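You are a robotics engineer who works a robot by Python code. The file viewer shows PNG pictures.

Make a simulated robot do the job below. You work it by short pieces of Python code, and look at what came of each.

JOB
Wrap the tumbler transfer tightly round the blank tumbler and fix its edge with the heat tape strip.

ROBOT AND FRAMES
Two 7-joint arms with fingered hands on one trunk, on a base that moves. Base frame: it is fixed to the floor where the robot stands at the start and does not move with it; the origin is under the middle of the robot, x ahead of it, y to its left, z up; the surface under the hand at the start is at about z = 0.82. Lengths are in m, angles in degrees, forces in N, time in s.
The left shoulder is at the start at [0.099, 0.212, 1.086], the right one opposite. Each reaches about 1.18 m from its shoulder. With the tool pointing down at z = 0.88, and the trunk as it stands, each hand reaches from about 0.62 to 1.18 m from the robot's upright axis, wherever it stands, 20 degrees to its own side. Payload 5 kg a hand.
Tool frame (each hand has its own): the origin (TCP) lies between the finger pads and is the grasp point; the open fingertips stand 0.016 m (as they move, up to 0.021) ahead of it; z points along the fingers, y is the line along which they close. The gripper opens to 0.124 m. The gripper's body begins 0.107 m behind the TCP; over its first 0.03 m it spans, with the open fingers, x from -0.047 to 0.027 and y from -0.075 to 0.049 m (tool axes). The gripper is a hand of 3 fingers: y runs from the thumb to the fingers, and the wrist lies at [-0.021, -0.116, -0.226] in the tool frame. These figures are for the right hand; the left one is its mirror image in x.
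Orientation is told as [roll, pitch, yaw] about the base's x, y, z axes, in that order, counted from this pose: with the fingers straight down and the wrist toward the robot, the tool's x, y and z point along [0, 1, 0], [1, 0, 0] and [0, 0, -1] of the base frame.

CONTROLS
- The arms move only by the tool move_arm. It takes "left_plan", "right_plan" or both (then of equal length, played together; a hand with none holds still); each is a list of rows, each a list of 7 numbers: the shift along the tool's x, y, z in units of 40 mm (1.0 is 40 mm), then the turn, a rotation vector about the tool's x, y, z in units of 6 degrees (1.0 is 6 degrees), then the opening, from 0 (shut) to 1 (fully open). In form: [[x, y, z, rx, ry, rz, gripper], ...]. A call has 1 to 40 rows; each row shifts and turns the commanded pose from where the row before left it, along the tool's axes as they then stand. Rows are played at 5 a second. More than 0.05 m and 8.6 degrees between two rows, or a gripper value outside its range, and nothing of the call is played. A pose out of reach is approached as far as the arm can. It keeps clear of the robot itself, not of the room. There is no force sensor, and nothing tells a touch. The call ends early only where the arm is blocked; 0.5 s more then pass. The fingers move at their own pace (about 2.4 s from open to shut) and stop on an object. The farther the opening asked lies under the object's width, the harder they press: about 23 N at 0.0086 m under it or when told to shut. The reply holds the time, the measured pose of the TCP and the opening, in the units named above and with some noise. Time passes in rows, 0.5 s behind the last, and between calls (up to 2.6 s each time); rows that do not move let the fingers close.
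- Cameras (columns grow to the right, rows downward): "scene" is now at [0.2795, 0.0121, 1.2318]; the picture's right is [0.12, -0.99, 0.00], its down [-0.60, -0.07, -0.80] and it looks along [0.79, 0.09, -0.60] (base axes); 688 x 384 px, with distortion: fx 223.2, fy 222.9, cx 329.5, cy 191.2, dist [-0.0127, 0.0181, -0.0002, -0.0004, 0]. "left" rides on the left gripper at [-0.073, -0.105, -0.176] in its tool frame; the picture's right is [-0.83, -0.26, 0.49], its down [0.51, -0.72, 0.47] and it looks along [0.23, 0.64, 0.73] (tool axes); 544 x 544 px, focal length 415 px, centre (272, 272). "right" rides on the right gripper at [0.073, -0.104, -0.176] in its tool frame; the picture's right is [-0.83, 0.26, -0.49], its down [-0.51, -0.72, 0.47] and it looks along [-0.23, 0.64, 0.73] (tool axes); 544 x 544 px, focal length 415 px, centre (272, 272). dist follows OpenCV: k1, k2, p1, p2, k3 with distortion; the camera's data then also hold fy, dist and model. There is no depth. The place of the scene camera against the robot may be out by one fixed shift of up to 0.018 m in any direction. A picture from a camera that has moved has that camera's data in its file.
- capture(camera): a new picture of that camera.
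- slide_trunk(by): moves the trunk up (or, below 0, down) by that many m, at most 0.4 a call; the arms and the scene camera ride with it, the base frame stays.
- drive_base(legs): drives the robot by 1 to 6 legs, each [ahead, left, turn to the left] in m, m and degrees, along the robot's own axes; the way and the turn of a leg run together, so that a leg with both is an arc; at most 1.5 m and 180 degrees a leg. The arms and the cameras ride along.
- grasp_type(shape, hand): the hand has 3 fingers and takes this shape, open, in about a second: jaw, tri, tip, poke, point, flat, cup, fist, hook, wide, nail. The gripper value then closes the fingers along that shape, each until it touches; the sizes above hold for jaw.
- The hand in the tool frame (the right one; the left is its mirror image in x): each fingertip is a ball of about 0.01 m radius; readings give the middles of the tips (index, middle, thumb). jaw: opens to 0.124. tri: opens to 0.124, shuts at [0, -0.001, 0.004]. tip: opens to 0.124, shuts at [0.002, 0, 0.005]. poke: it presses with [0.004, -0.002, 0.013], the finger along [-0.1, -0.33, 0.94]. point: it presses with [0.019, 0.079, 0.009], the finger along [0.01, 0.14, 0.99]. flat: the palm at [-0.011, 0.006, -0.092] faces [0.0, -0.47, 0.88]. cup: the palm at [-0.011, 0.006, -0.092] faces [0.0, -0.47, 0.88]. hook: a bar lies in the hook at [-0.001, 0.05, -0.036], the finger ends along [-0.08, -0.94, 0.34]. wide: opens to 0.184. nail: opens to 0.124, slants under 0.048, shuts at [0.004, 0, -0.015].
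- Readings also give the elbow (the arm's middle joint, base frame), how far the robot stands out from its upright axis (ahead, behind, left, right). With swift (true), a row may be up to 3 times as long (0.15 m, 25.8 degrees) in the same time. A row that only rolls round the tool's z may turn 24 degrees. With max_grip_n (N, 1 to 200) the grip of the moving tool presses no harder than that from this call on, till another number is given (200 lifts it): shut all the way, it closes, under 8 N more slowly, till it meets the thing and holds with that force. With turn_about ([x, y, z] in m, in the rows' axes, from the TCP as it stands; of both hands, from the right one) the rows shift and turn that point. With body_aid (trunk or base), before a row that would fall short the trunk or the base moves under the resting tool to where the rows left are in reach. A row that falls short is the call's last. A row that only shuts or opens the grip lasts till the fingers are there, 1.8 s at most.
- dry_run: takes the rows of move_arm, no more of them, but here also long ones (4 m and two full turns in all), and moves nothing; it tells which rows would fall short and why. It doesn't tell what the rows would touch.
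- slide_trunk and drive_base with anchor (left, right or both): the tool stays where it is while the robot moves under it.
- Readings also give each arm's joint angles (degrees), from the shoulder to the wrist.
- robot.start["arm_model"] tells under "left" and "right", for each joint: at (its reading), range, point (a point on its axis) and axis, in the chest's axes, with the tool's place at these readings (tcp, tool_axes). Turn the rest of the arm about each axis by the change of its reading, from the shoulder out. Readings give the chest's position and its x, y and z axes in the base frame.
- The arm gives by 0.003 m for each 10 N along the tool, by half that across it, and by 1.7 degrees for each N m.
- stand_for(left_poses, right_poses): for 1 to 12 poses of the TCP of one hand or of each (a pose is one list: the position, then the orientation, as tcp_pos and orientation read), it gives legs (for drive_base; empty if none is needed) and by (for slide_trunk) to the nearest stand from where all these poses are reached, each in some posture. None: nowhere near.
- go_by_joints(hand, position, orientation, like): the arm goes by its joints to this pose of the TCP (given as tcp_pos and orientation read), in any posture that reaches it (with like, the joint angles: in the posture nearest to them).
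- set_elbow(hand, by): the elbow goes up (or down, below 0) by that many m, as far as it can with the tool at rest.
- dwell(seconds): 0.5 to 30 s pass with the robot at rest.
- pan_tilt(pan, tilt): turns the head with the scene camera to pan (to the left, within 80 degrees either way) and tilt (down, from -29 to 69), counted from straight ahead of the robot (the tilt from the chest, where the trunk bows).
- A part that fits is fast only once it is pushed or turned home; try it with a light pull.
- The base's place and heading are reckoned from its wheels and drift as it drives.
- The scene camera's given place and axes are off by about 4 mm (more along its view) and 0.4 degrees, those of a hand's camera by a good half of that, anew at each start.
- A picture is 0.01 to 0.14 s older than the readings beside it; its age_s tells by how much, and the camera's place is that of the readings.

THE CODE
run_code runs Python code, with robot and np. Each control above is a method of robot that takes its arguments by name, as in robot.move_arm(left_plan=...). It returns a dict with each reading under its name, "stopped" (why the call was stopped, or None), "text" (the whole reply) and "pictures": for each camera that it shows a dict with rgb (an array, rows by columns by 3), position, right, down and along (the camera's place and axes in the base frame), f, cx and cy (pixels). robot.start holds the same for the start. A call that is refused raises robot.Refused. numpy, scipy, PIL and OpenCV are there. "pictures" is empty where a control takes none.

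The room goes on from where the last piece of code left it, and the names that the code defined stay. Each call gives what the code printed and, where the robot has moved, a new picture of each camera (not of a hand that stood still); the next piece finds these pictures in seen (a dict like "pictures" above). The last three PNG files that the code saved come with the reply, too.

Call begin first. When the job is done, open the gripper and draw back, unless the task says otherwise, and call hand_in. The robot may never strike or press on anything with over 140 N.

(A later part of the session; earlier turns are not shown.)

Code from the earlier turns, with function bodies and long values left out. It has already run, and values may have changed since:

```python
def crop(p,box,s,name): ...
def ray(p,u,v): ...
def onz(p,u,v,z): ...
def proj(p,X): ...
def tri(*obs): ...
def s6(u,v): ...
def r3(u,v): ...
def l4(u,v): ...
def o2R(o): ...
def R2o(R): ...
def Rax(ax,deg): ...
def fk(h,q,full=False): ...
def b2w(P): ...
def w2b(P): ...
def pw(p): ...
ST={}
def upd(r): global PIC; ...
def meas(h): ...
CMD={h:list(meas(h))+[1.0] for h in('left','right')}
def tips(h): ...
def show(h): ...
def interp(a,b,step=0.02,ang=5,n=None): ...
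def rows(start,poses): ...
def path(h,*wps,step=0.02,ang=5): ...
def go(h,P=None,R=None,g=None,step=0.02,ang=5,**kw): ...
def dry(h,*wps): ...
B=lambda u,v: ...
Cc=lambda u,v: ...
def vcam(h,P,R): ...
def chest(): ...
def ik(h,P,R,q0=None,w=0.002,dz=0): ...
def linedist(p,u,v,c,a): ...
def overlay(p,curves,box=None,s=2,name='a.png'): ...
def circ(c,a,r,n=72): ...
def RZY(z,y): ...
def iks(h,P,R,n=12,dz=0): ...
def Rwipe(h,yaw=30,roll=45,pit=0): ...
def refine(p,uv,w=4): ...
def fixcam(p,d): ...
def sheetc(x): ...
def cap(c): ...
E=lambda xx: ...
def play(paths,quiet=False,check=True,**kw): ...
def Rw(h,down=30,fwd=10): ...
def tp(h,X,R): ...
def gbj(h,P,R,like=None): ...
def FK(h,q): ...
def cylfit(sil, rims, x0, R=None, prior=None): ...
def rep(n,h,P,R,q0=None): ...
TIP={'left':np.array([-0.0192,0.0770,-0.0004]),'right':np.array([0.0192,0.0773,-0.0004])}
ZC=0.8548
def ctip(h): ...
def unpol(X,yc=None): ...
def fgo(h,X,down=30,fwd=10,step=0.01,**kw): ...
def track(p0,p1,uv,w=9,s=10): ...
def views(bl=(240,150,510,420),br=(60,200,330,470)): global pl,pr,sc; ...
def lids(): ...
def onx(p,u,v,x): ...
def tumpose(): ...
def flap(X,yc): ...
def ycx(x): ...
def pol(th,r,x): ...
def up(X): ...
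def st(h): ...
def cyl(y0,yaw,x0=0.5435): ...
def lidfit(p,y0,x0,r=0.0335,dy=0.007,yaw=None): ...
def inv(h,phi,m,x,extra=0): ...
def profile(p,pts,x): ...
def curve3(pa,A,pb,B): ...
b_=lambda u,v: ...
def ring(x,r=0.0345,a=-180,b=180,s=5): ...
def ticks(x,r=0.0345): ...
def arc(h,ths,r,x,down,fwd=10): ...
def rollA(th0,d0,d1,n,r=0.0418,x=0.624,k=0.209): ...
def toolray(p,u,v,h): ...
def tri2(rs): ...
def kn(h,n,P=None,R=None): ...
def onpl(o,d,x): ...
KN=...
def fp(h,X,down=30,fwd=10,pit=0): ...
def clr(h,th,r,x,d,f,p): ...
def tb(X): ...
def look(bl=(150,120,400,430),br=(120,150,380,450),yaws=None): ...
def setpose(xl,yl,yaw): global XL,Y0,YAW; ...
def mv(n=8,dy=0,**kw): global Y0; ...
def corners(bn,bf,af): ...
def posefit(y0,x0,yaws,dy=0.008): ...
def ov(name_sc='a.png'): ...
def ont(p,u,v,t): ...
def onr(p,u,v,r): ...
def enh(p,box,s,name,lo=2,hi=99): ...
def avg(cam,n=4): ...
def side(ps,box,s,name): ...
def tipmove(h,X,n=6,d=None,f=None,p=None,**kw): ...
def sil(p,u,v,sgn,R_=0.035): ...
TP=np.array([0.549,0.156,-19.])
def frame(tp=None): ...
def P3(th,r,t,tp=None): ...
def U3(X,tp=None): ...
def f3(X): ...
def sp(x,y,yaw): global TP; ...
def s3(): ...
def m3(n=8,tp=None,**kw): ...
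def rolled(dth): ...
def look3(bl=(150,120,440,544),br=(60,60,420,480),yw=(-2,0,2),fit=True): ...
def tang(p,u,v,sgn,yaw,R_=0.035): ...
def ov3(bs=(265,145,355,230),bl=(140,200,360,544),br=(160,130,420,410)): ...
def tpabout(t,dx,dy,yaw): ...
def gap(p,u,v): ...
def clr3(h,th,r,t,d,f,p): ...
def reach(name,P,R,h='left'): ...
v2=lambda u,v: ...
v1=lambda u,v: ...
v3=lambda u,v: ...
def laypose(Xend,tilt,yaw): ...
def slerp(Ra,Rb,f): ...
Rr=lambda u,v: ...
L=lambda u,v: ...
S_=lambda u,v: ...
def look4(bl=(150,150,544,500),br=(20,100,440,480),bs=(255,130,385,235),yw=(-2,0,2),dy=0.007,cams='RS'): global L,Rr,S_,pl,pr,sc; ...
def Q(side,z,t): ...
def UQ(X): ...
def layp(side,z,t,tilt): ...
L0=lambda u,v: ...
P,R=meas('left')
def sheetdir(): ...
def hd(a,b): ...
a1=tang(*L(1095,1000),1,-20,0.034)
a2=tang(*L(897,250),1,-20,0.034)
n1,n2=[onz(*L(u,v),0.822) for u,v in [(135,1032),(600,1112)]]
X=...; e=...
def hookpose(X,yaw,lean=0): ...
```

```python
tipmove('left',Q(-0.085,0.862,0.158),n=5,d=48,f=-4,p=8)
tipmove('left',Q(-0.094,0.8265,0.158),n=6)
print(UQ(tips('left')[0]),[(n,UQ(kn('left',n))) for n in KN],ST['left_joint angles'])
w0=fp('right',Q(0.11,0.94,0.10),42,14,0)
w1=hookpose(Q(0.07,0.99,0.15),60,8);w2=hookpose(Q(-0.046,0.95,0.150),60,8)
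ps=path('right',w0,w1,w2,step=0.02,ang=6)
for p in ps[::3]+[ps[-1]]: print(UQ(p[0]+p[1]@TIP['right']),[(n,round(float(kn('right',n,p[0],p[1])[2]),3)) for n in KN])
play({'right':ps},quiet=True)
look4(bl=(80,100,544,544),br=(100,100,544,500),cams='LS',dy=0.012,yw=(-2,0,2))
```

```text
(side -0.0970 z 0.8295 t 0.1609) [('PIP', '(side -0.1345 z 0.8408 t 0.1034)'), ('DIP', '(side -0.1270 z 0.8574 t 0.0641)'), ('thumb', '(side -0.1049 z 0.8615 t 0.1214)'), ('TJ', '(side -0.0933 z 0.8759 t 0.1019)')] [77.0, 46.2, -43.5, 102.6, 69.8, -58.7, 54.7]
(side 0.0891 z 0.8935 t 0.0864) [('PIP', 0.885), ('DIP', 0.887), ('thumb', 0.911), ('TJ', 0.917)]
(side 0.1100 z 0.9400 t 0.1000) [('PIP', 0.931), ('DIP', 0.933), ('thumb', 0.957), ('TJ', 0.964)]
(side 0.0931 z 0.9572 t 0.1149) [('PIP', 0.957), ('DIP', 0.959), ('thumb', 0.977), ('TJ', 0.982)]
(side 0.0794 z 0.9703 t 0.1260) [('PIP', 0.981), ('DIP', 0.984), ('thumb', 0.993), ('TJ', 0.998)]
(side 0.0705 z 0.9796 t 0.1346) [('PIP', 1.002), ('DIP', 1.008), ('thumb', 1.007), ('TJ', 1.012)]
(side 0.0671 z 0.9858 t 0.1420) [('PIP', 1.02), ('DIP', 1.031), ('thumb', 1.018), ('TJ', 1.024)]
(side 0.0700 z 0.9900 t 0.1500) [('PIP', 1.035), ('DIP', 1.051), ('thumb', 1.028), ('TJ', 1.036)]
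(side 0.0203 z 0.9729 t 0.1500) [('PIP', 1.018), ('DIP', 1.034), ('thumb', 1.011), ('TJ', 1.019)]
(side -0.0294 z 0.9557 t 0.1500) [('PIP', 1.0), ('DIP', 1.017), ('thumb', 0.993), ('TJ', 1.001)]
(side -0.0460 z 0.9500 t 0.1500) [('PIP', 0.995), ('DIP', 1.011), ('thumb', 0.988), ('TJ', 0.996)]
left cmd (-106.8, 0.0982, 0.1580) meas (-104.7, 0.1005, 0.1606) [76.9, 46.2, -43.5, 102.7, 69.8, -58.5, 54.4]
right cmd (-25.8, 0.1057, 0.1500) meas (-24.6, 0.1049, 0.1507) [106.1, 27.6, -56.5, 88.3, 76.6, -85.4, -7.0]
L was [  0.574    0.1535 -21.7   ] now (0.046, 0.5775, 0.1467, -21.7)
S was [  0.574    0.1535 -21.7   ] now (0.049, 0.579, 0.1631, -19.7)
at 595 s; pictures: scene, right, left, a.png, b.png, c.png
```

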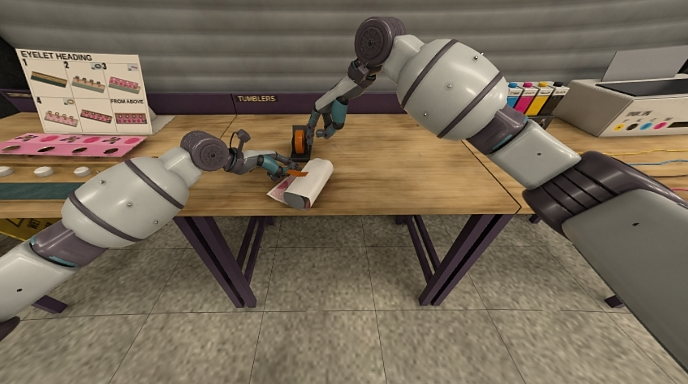

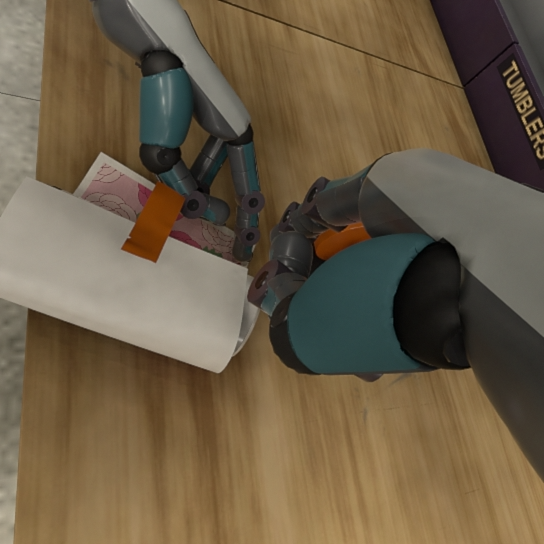

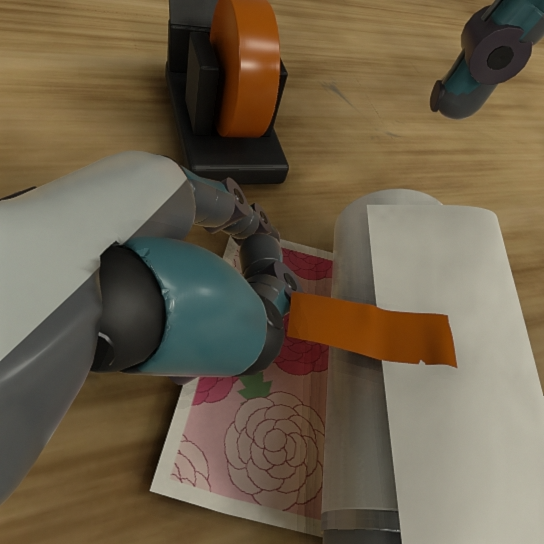

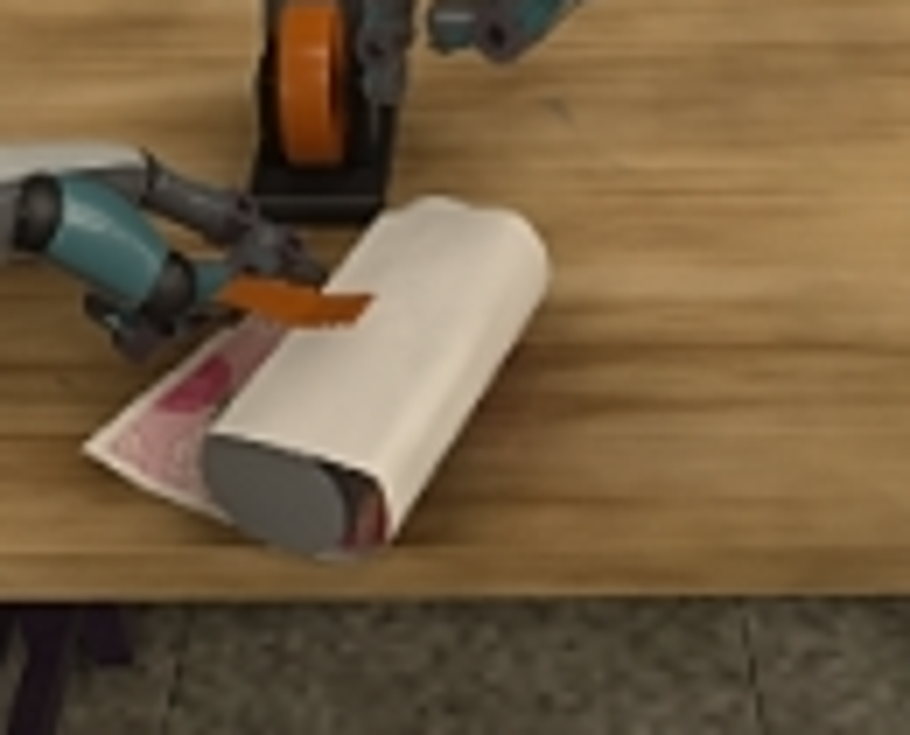

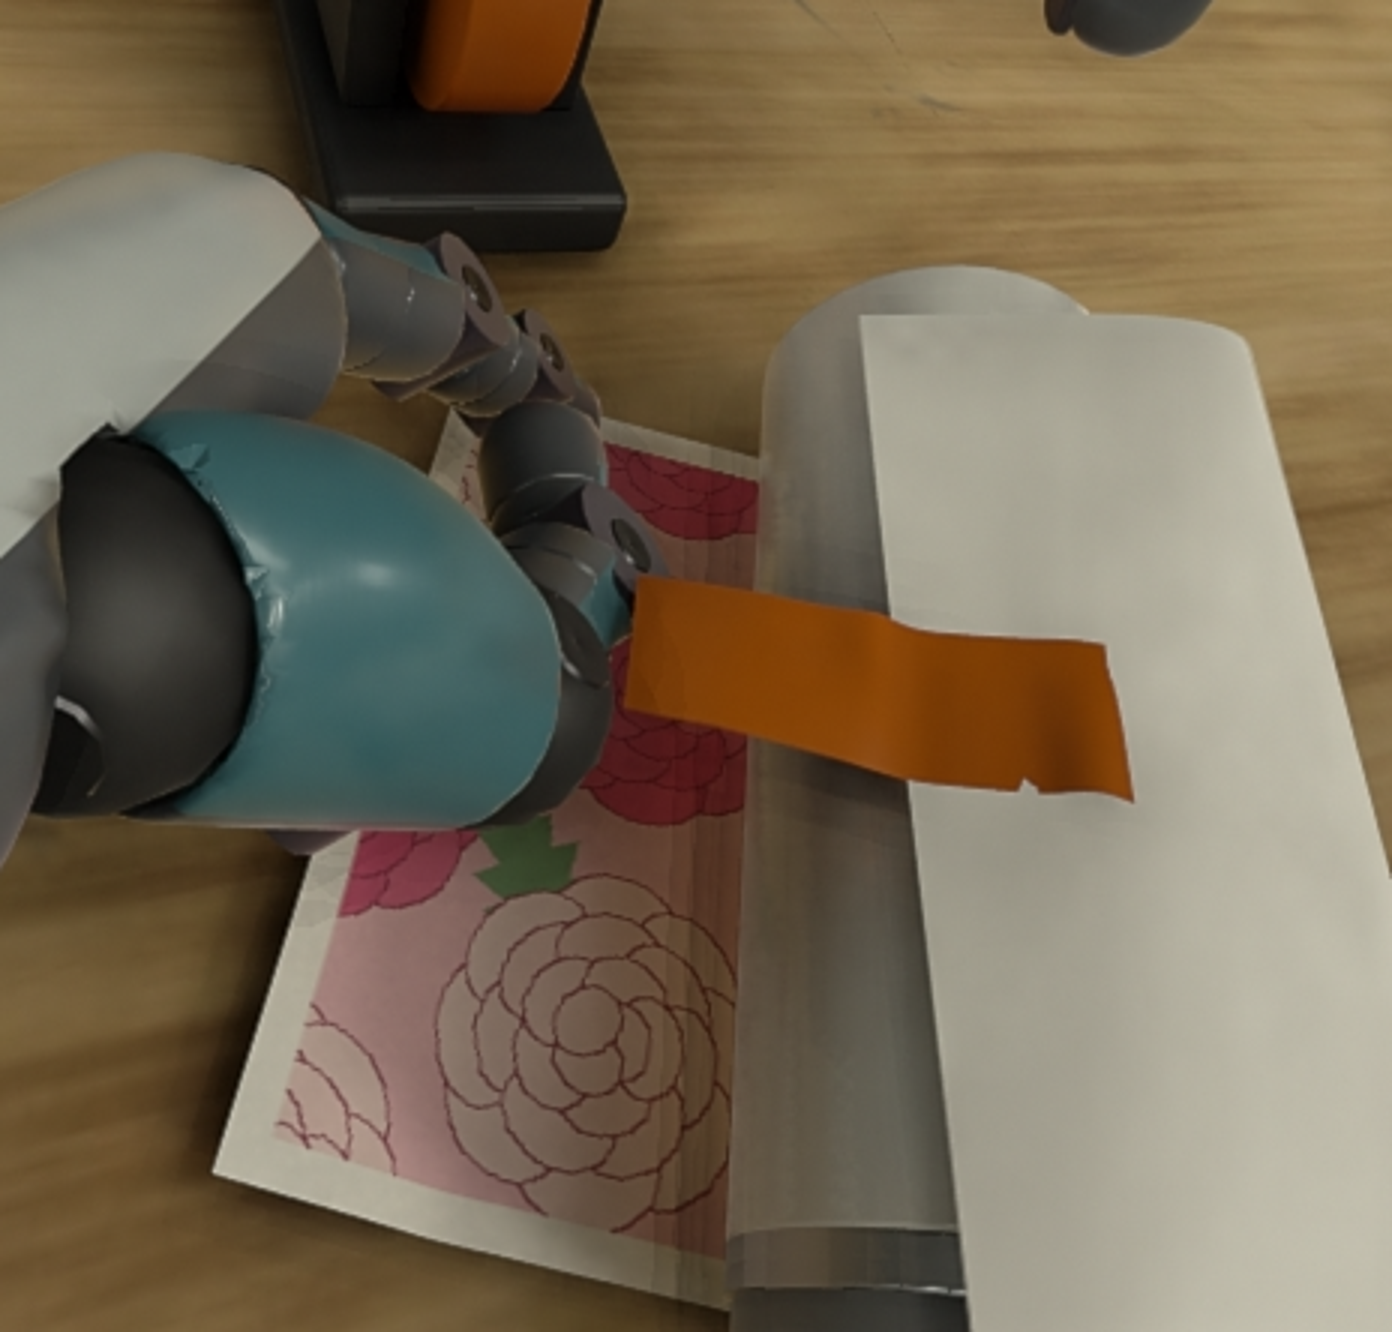

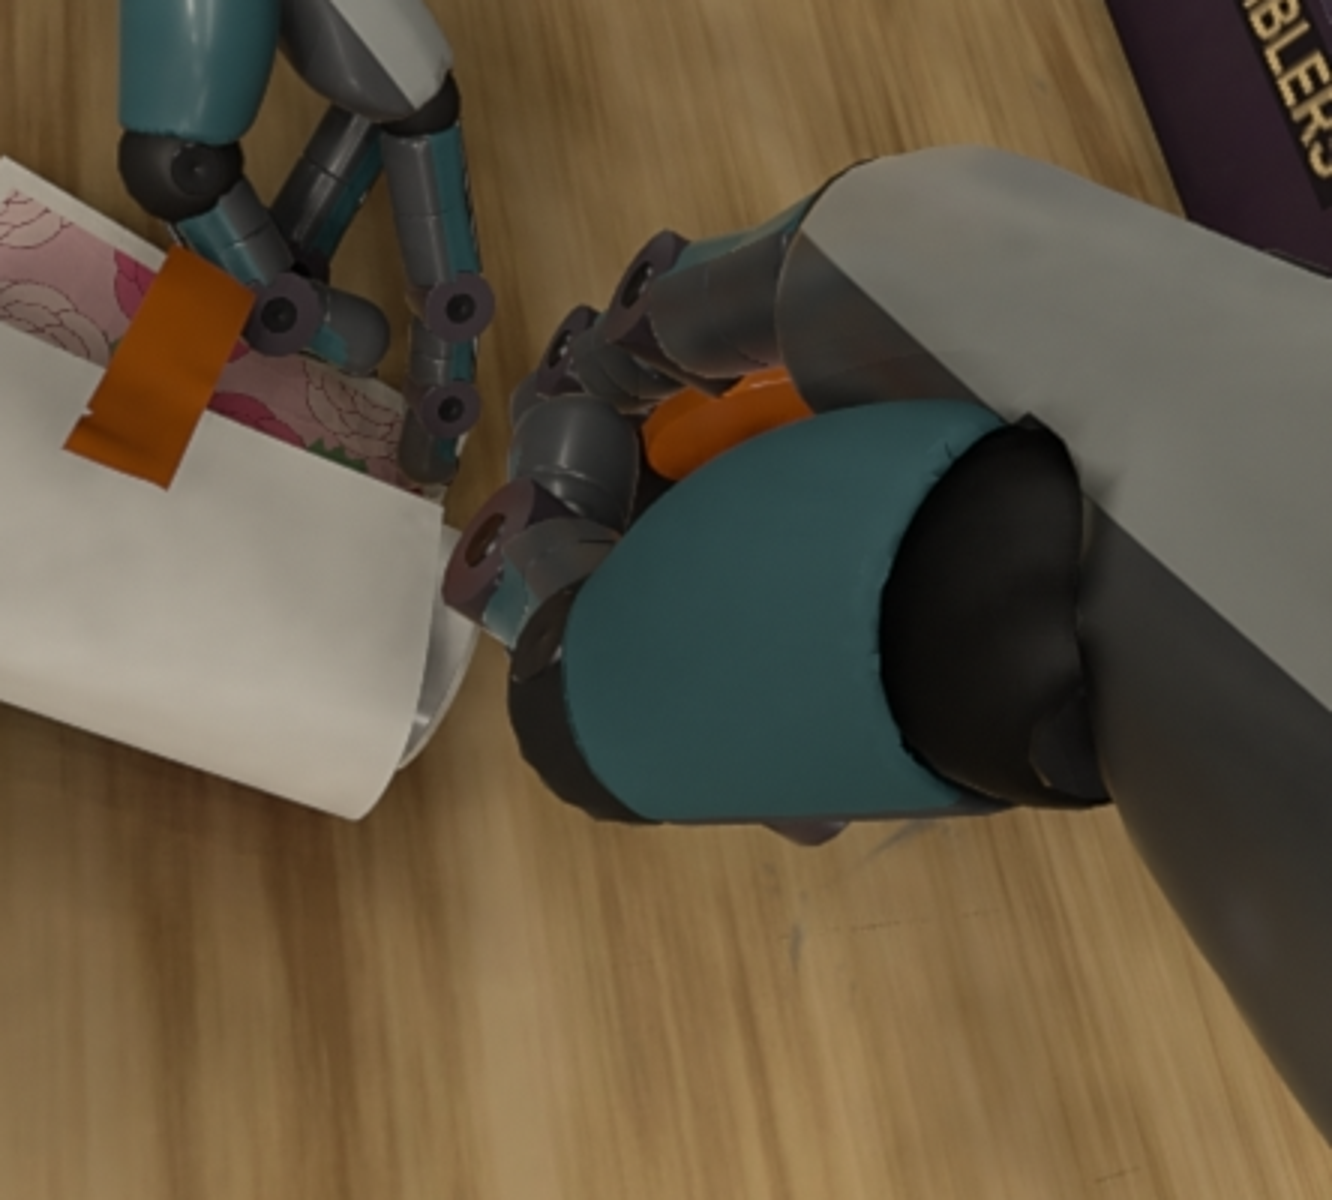

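```python
a1=tang(*L(728,1220),-1,-21,0.034);a2=tang(*L(762,400),-1,-21,0.034);print('left sil',a1,a2,hd(a1,a2),UQ(np.r_[a1,ZC]),UQ(np.r_[a2,ZC]))
n1,n2=[onz(*L(u,v),0.822) for u,v in [(400,1237),(725,1308)]];print('near edge',n1.round(4),n2.round(4),hd(n1,n2)+90)
n1,n2=[onz(*L(u,v),0.821) for u,v in [(607,420),(760,458)]];print('far edge',n1.round(4),n2.round(4),hd(n1,n2)+90)
for nm,obs in [('B far',[Rr(444,507),L(860,316)]),('A near',[Rr(4,155),L(212,1172),S_(82,448)]),('tab near',[Rr(174,244),L(625,708)]),('tab far',[Rr(256,291),L(638,575)]),('edge far',[Rr(206,408),L(890,615)]),('TJ',[Rr(281,313),L(630,545)])]:
    X,e=tri(*obs);print(nm,UQ(X),f3(X),e,X.round(3))
print(f3(onr(*L(850,1226),0.034)))
```

```text
left sil [0.5998 0.174 ] [0.7393 0.1135] -23.4 (side -0.0286 z 0.8548 t 0.0164) (side -0.0240 z 0.8548 t 0.1684)
near edge [0.6223 0.245  0.822 ] [0.6006 0.2006 0.822 ] -26.0
far edge [0.7652 0.168  0.821 ] [0.7508 0.1351 0.821 ] -23.599999999999994
B far (side -0.0520 z 0.8831 t 0.1551) (-61.4, 0.0592, 0.1551) [0.0002, 0.0002] [0.737 0.144 0.883]
A near (side -0.1308 z 0.8326 t 0.0154) (-99.6, 0.1327, 0.0154) [0.0005, 0.0006, 0.0002] [0.637 0.269 0.833]
tab near (side -0.0901 z 0.8851 t 0.0686) (-71.4, 0.0951, 0.0686) [0.0001, 0.0001] [0.671 0.212 0.885]
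tab far (side -0.0891 z 0.8828 t 0.0914) (-72.6, 0.0934, 0.0914) [0.0001, 0.0001] [0.692 0.203 0.883]
edge far (side -0.0509 z 0.8850 t 0.0910) (-59.3, 0.0591, 0.0910) [0.0008, 0.0008] [0.677 0.167 0.885]
TJ (side -0.0895 z 0.8779 t 0.0998) (-75.5, 0.0925, 0.0998) [0.0001, 0.0001] [0.7   0.2   0.878]
(-113.5, 0.0437, 0.0182)
at 595 s; pictures: none, as the robot has not moved
```

```python
c_,a_,s_=frame();c2=c_-0.0285*s_;sp(c2[0],c2[1],-23.0);print(TP)
def hgo(X,n=6,yaw=60,lean=8):
    a=ctip('right');ps=[hookpose(a+(np.array(X)-a)*s,yaw,lean) for s in np.linspace(0,1,n+1)[1:]];play({'right':ps},quiet=True)
hgo(Q(-0.050,0.925,0.152),4)
hgo(Q(-0.049,0.884,0.152),5)
print(UQ(tips('right')[0]))
look4(bl=(150,50,544,544),br=(100,100,400,450),cams='S',dy=0.012,yw=(-2,0,2))
```

```text
[  0.5845   0.18   -23.    ]
(side -0.0470 z 0.8843 t 0.1524)
left cmd (-112.3, 0.0746, 0.1565) meas (-107.7, 0.0758, 0.1583) [76.9, 46.2, -43.4, 102.7, 69.8, -58.5, 54.5]
right cmd (-59.2, 0.0570, 0.1520) meas (-57.8, 0.0555, 0.1524) [102.7, 25.4, -59.2, 85.6, 73.2, -80.4, -8.3]
S was [  0.5845   0.18   -23.    ] now (0.075, 0.5885, 0.1828, -23.0)
at 601 s; pictures: scene, right, a.png, b.png, c.png
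```

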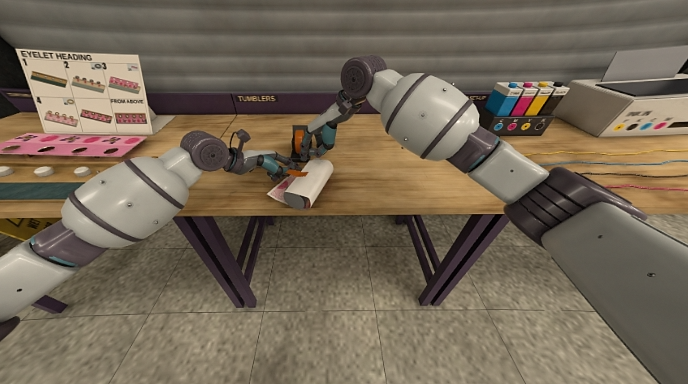

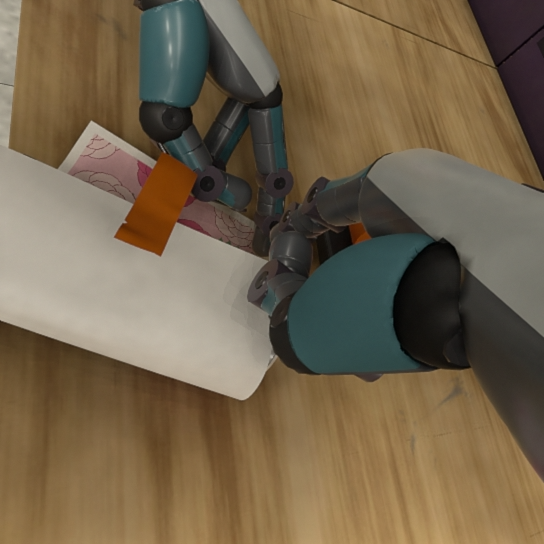

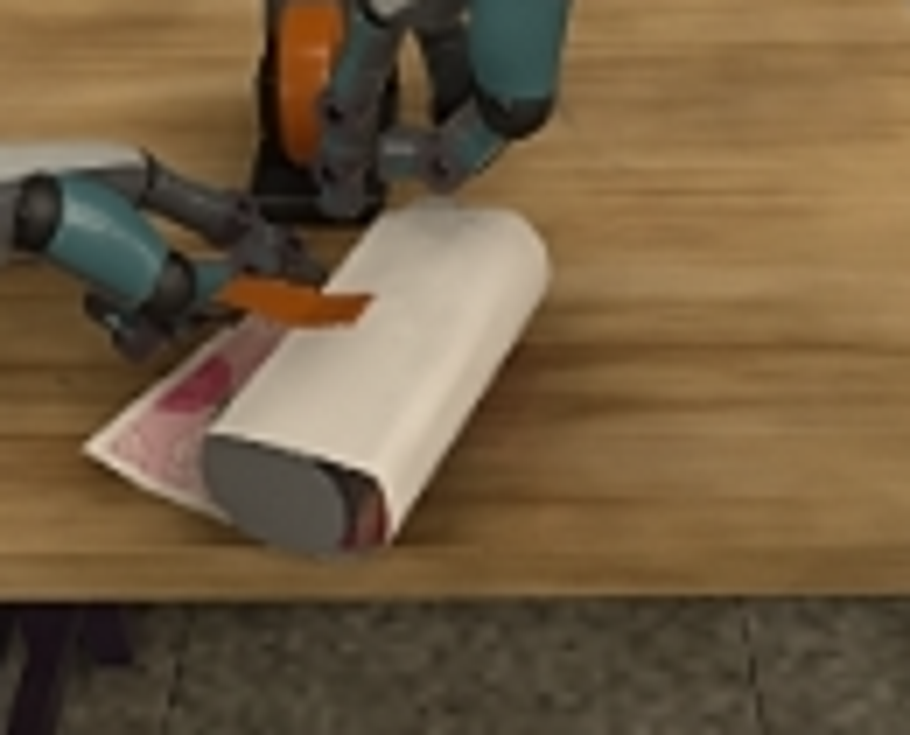

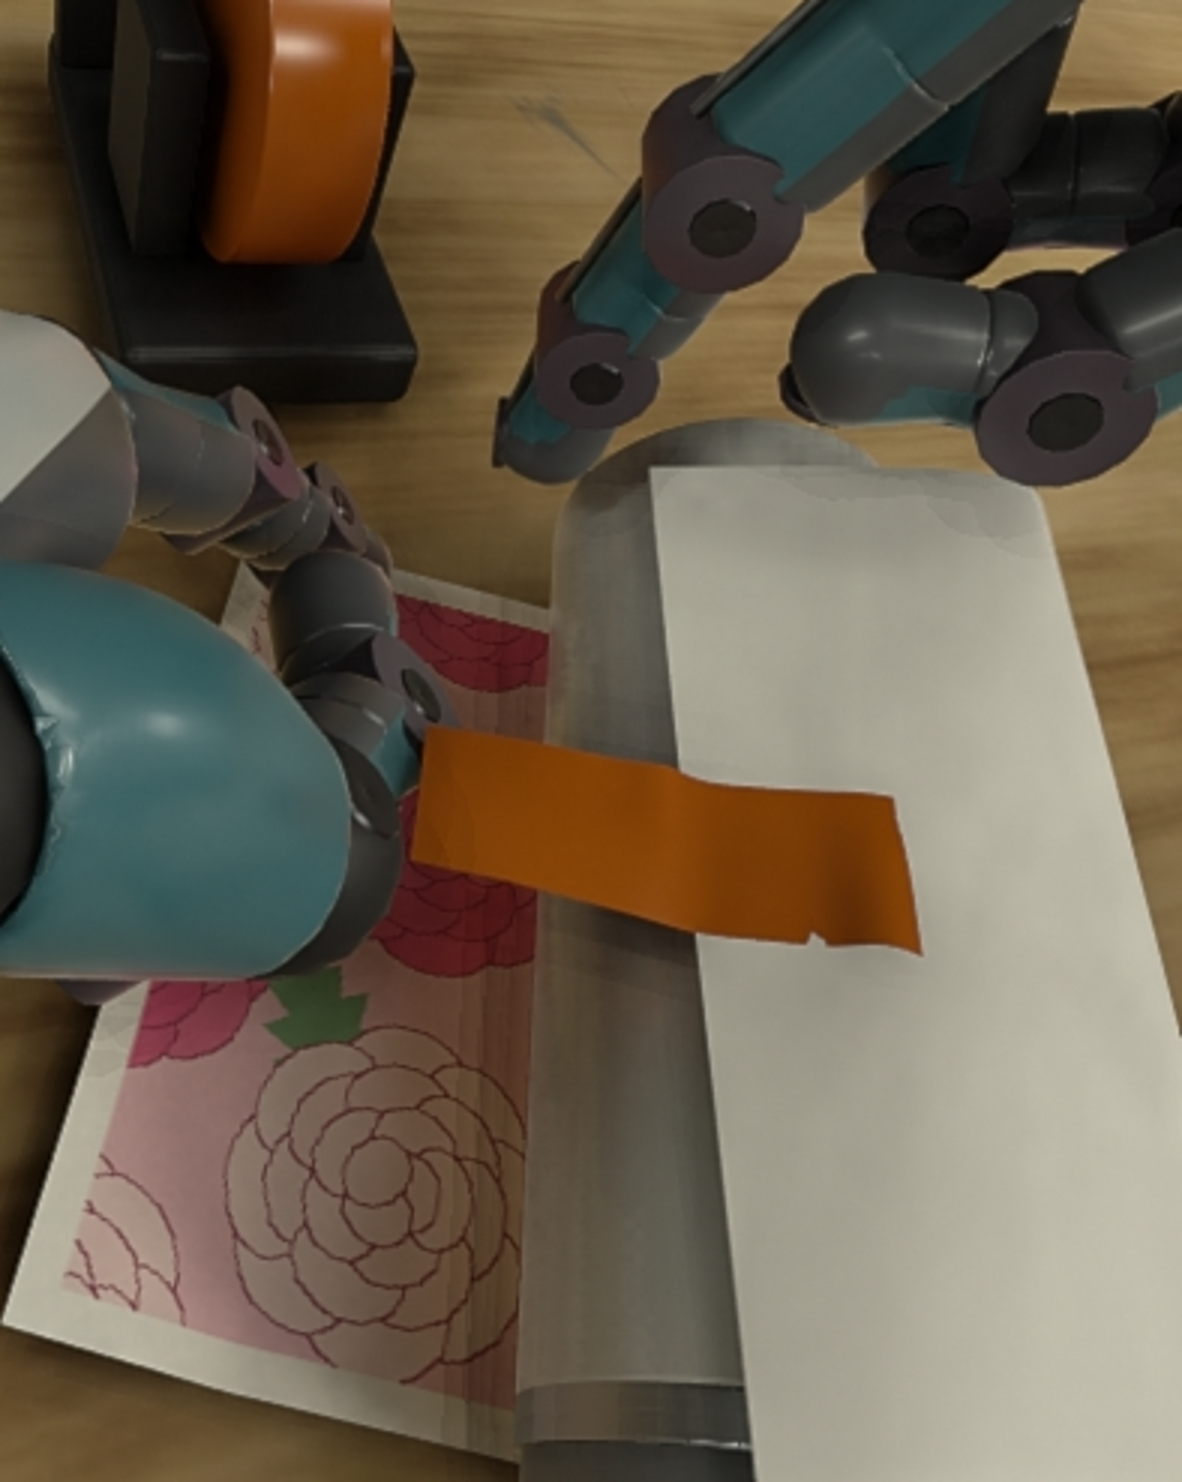

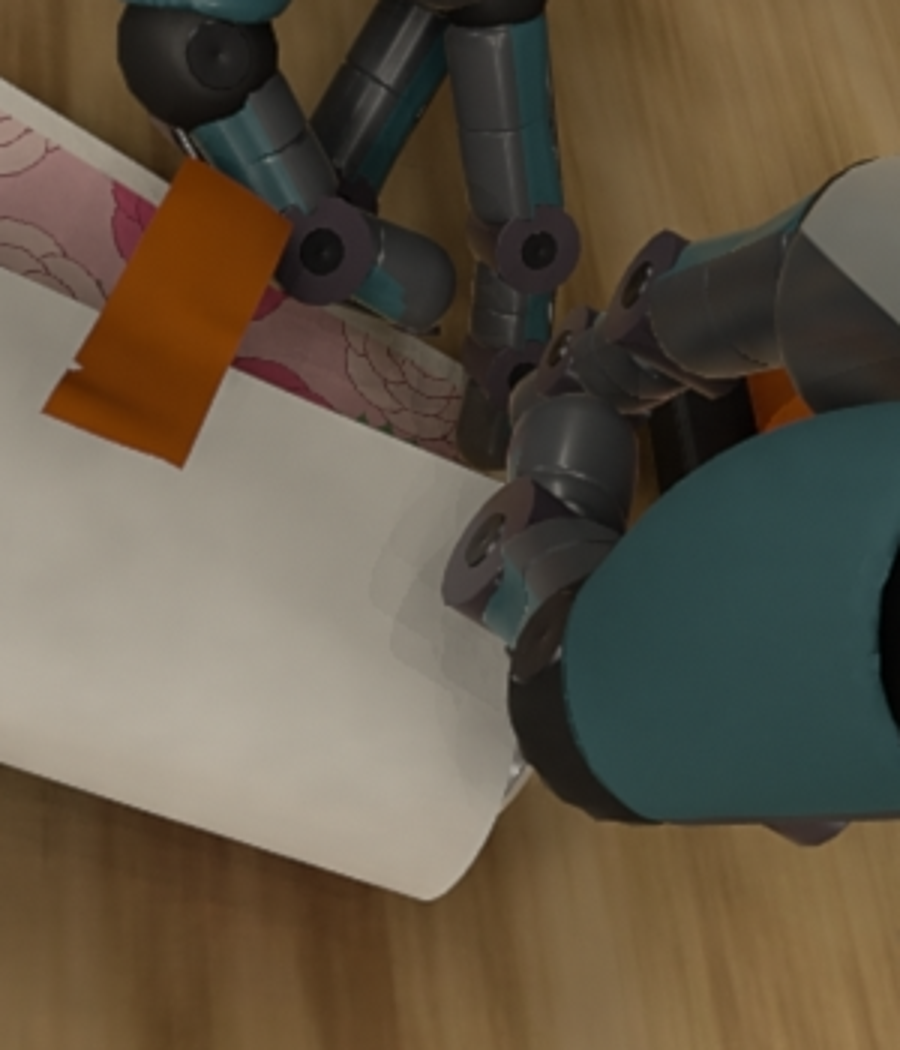

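```python
def ledge(pts,z=0.821):
    n1,n2=[onz(*L(u,v),z) for u,v in pts];return UQ(n1),UQ(n2),hd(n1,n2)+90
def lsil(pts,sg_=-1,R_=0.034):
    a1=tang(*L(*pts[0]),sg_,TP[2],R_);a2=tang(*L(*pts[1]),sg_,TP[2],R_);return hd(a1,a2),UQ(np.r_[a1,ZC]),UQ(np.r_[a2,ZC])
print(lsil([(519,1370),(553,560)]),ledge([(190,1385),(515,1460)]),ledge([(398,570),(548,608)]))
hgo(Q(-0.0445,0.872,0.152),3)
hgo(Q(-0.0310,0.872,0.152),7)
print(UQ(tips('right')[0]))
look4(bl=(140,50,544,544),br=(0,100,400,450),cams='S',dy=0.012,yw=(-4,-2,0,2))
```

```text
(-23.4, '(side -0.0004 z 0.8548 t 0.0154)', '(side 0.0008 z 0.8548 t 0.1640)') ('(side -0.0747 z 0.8210 t 0.0098)', '(side -0.0250 z 0.8210 t 0.0068)', -26.5) ('(side -0.0597 z 0.8210 t 0.1712)', '(side -0.0244 z 0.8210 t 0.1707)', -23.799999999999997)
(side -0.0309 z 0.8716 t 0.1536)
left cmd (-112.3, 0.0746, 0.1565) meas (-108.4, 0.0760, 0.1588) [76.9, 46.2, -43.4, 102.7, 69.8, -58.5, 54.5]
right cmd (-61.0, 0.0355, 0.1520) meas (-61.5, 0.0351, 0.1536) [101.2, 27.3, -58.8, 87.3, 73.0, -79.8, -8.8]
S was [  0.5845   0.18   -23.    ] now (0.031, 0.589, 0.168, -21.0)
at 607 s; pictures: scene, right, left, a.png, b.png, c.png
```

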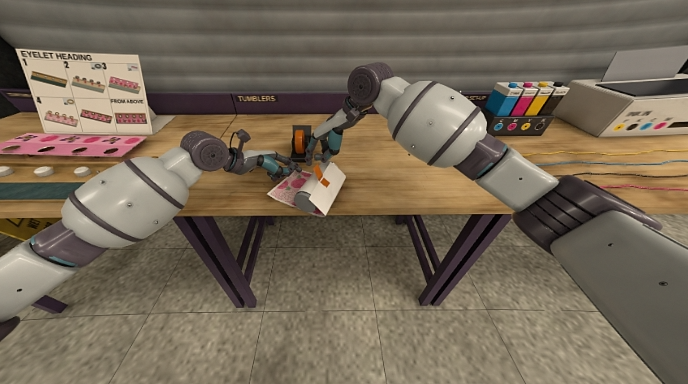

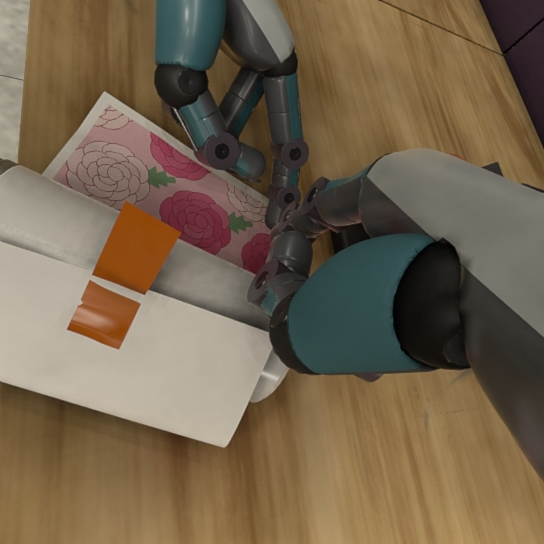

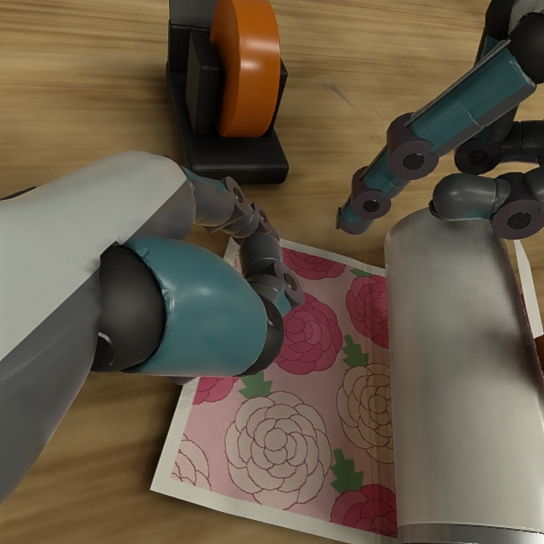

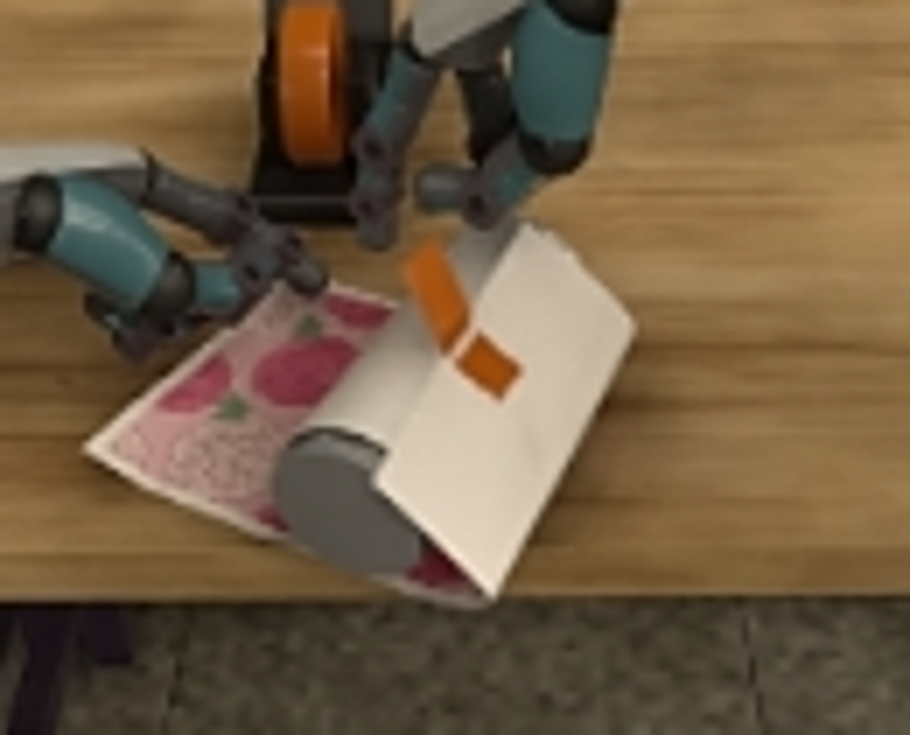

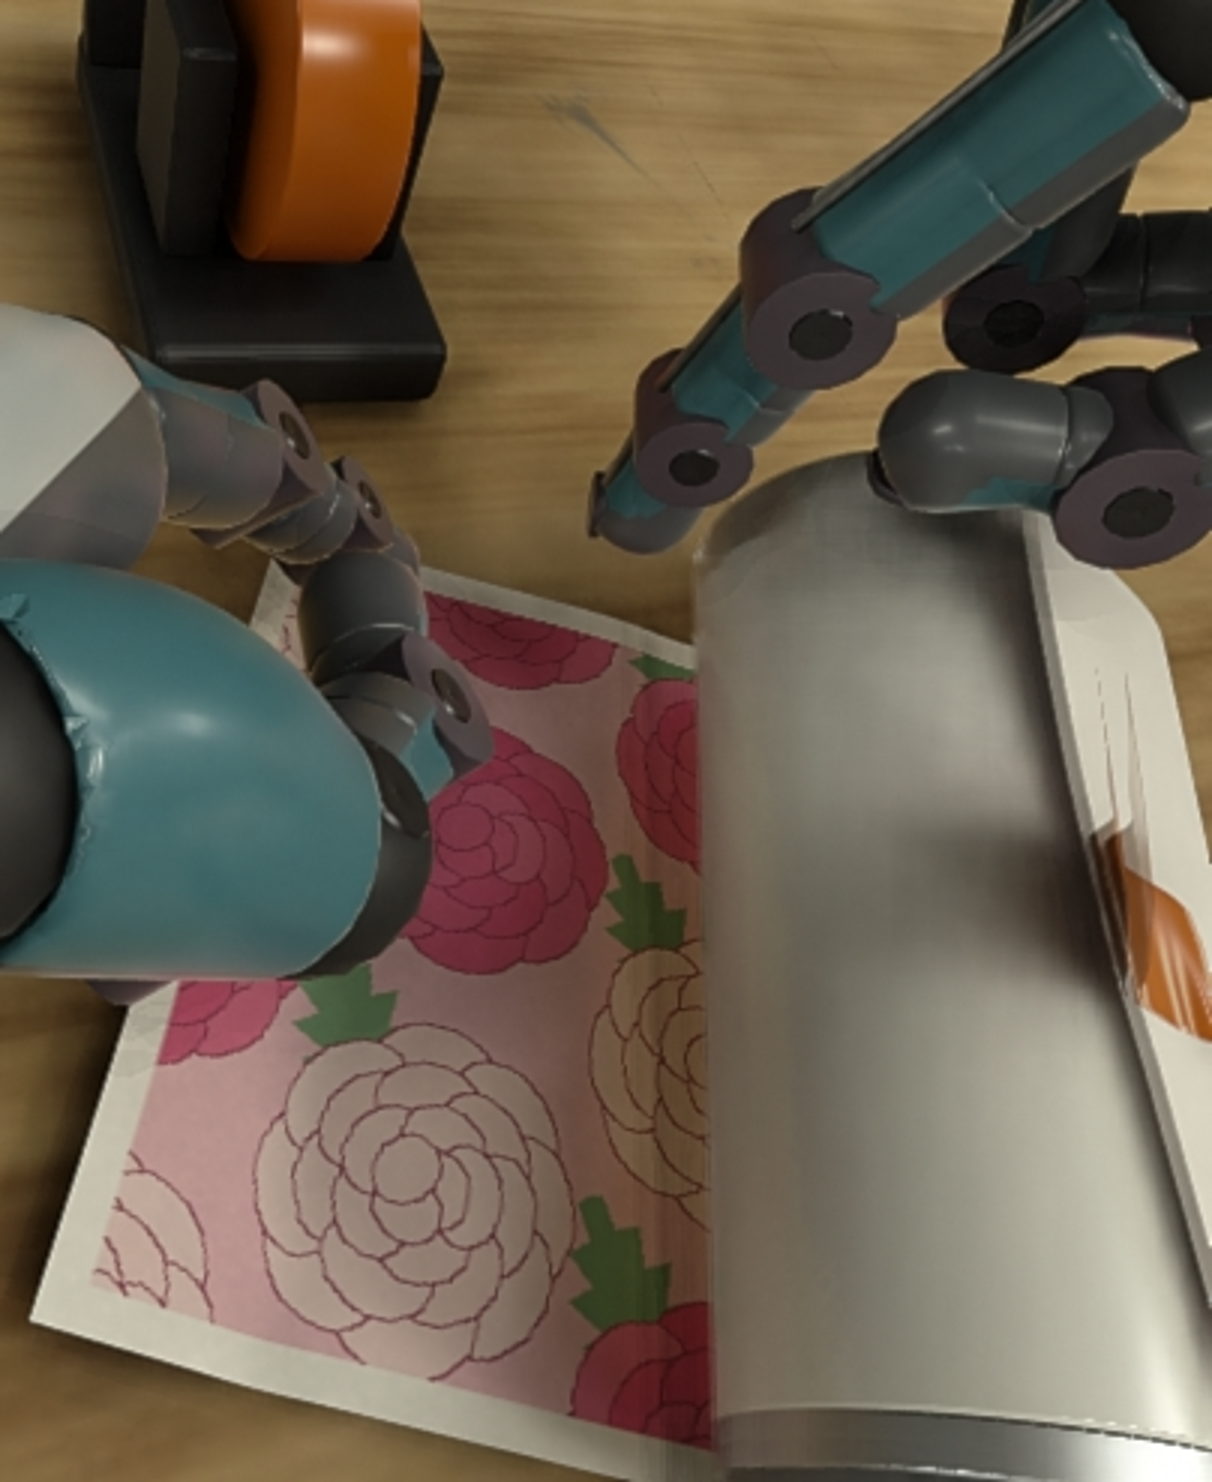

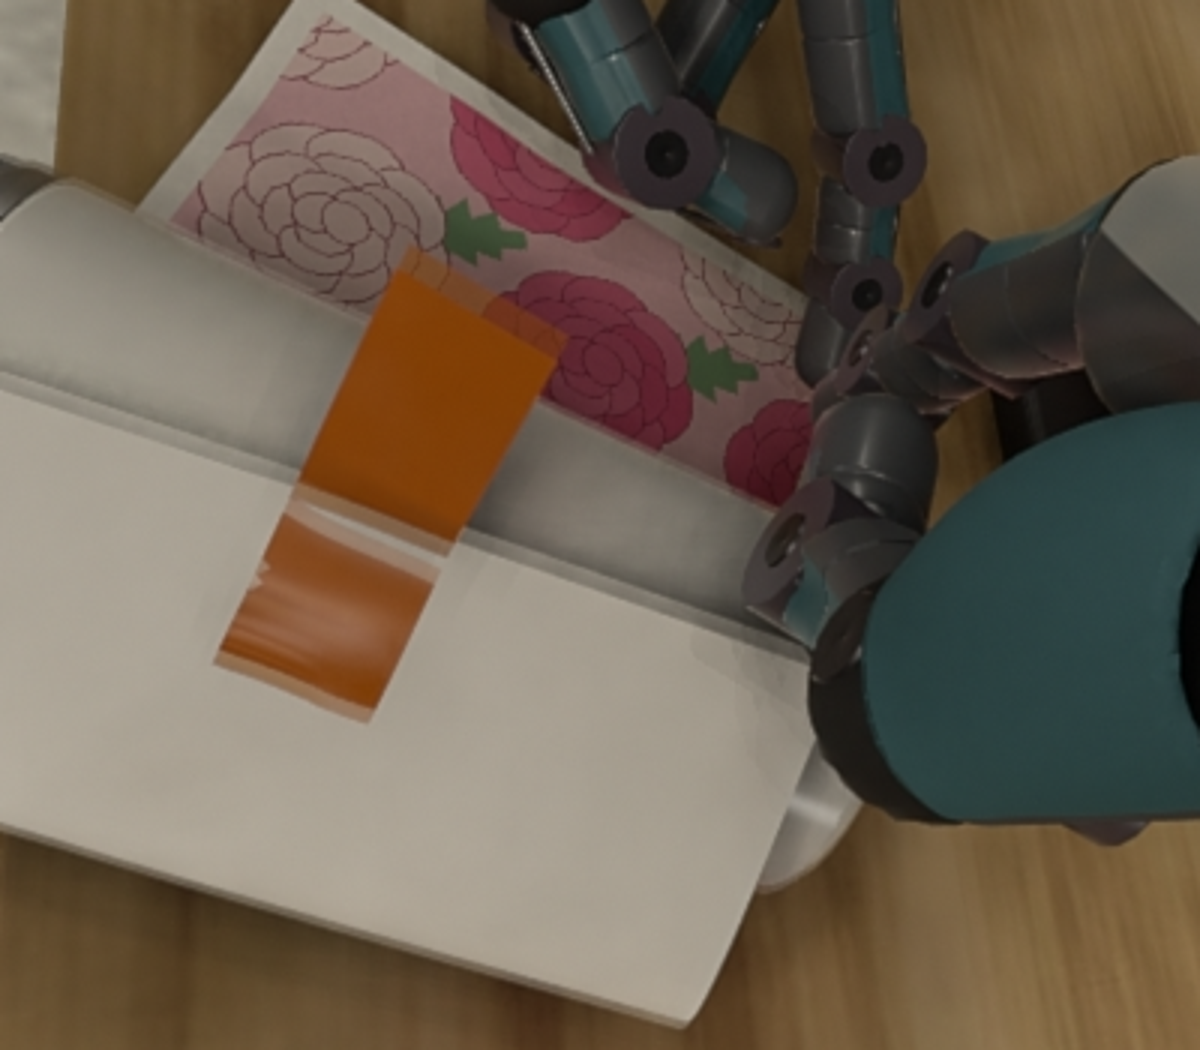

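```python
upd(robot.dwell(seconds=1.0))
look4(bl=(140,50,544,544),br=(0,100,400,450),cams='S',dy=0.035,yw=(-4,-2,0,2))
```

```text
left cmd (-112.3, 0.0746, 0.1565) meas (-108.5, 0.0762, 0.1587) [76.9, 46.2, -43.5, 102.7, 69.8, -58.6, 54.6]
right cmd (-61.0, 0.0355, 0.1520) meas (-60.8, 0.0352, 0.1535) [101.2, 27.4, -58.8, 87.4, 73.0, -79.9, -8.7]
S was [  0.5845   0.18   -23.    ] now (0.041, 0.5795, 0.155, -21.0)
at 609 s; pictures: scene, left, a.png, b.png, c.png
```

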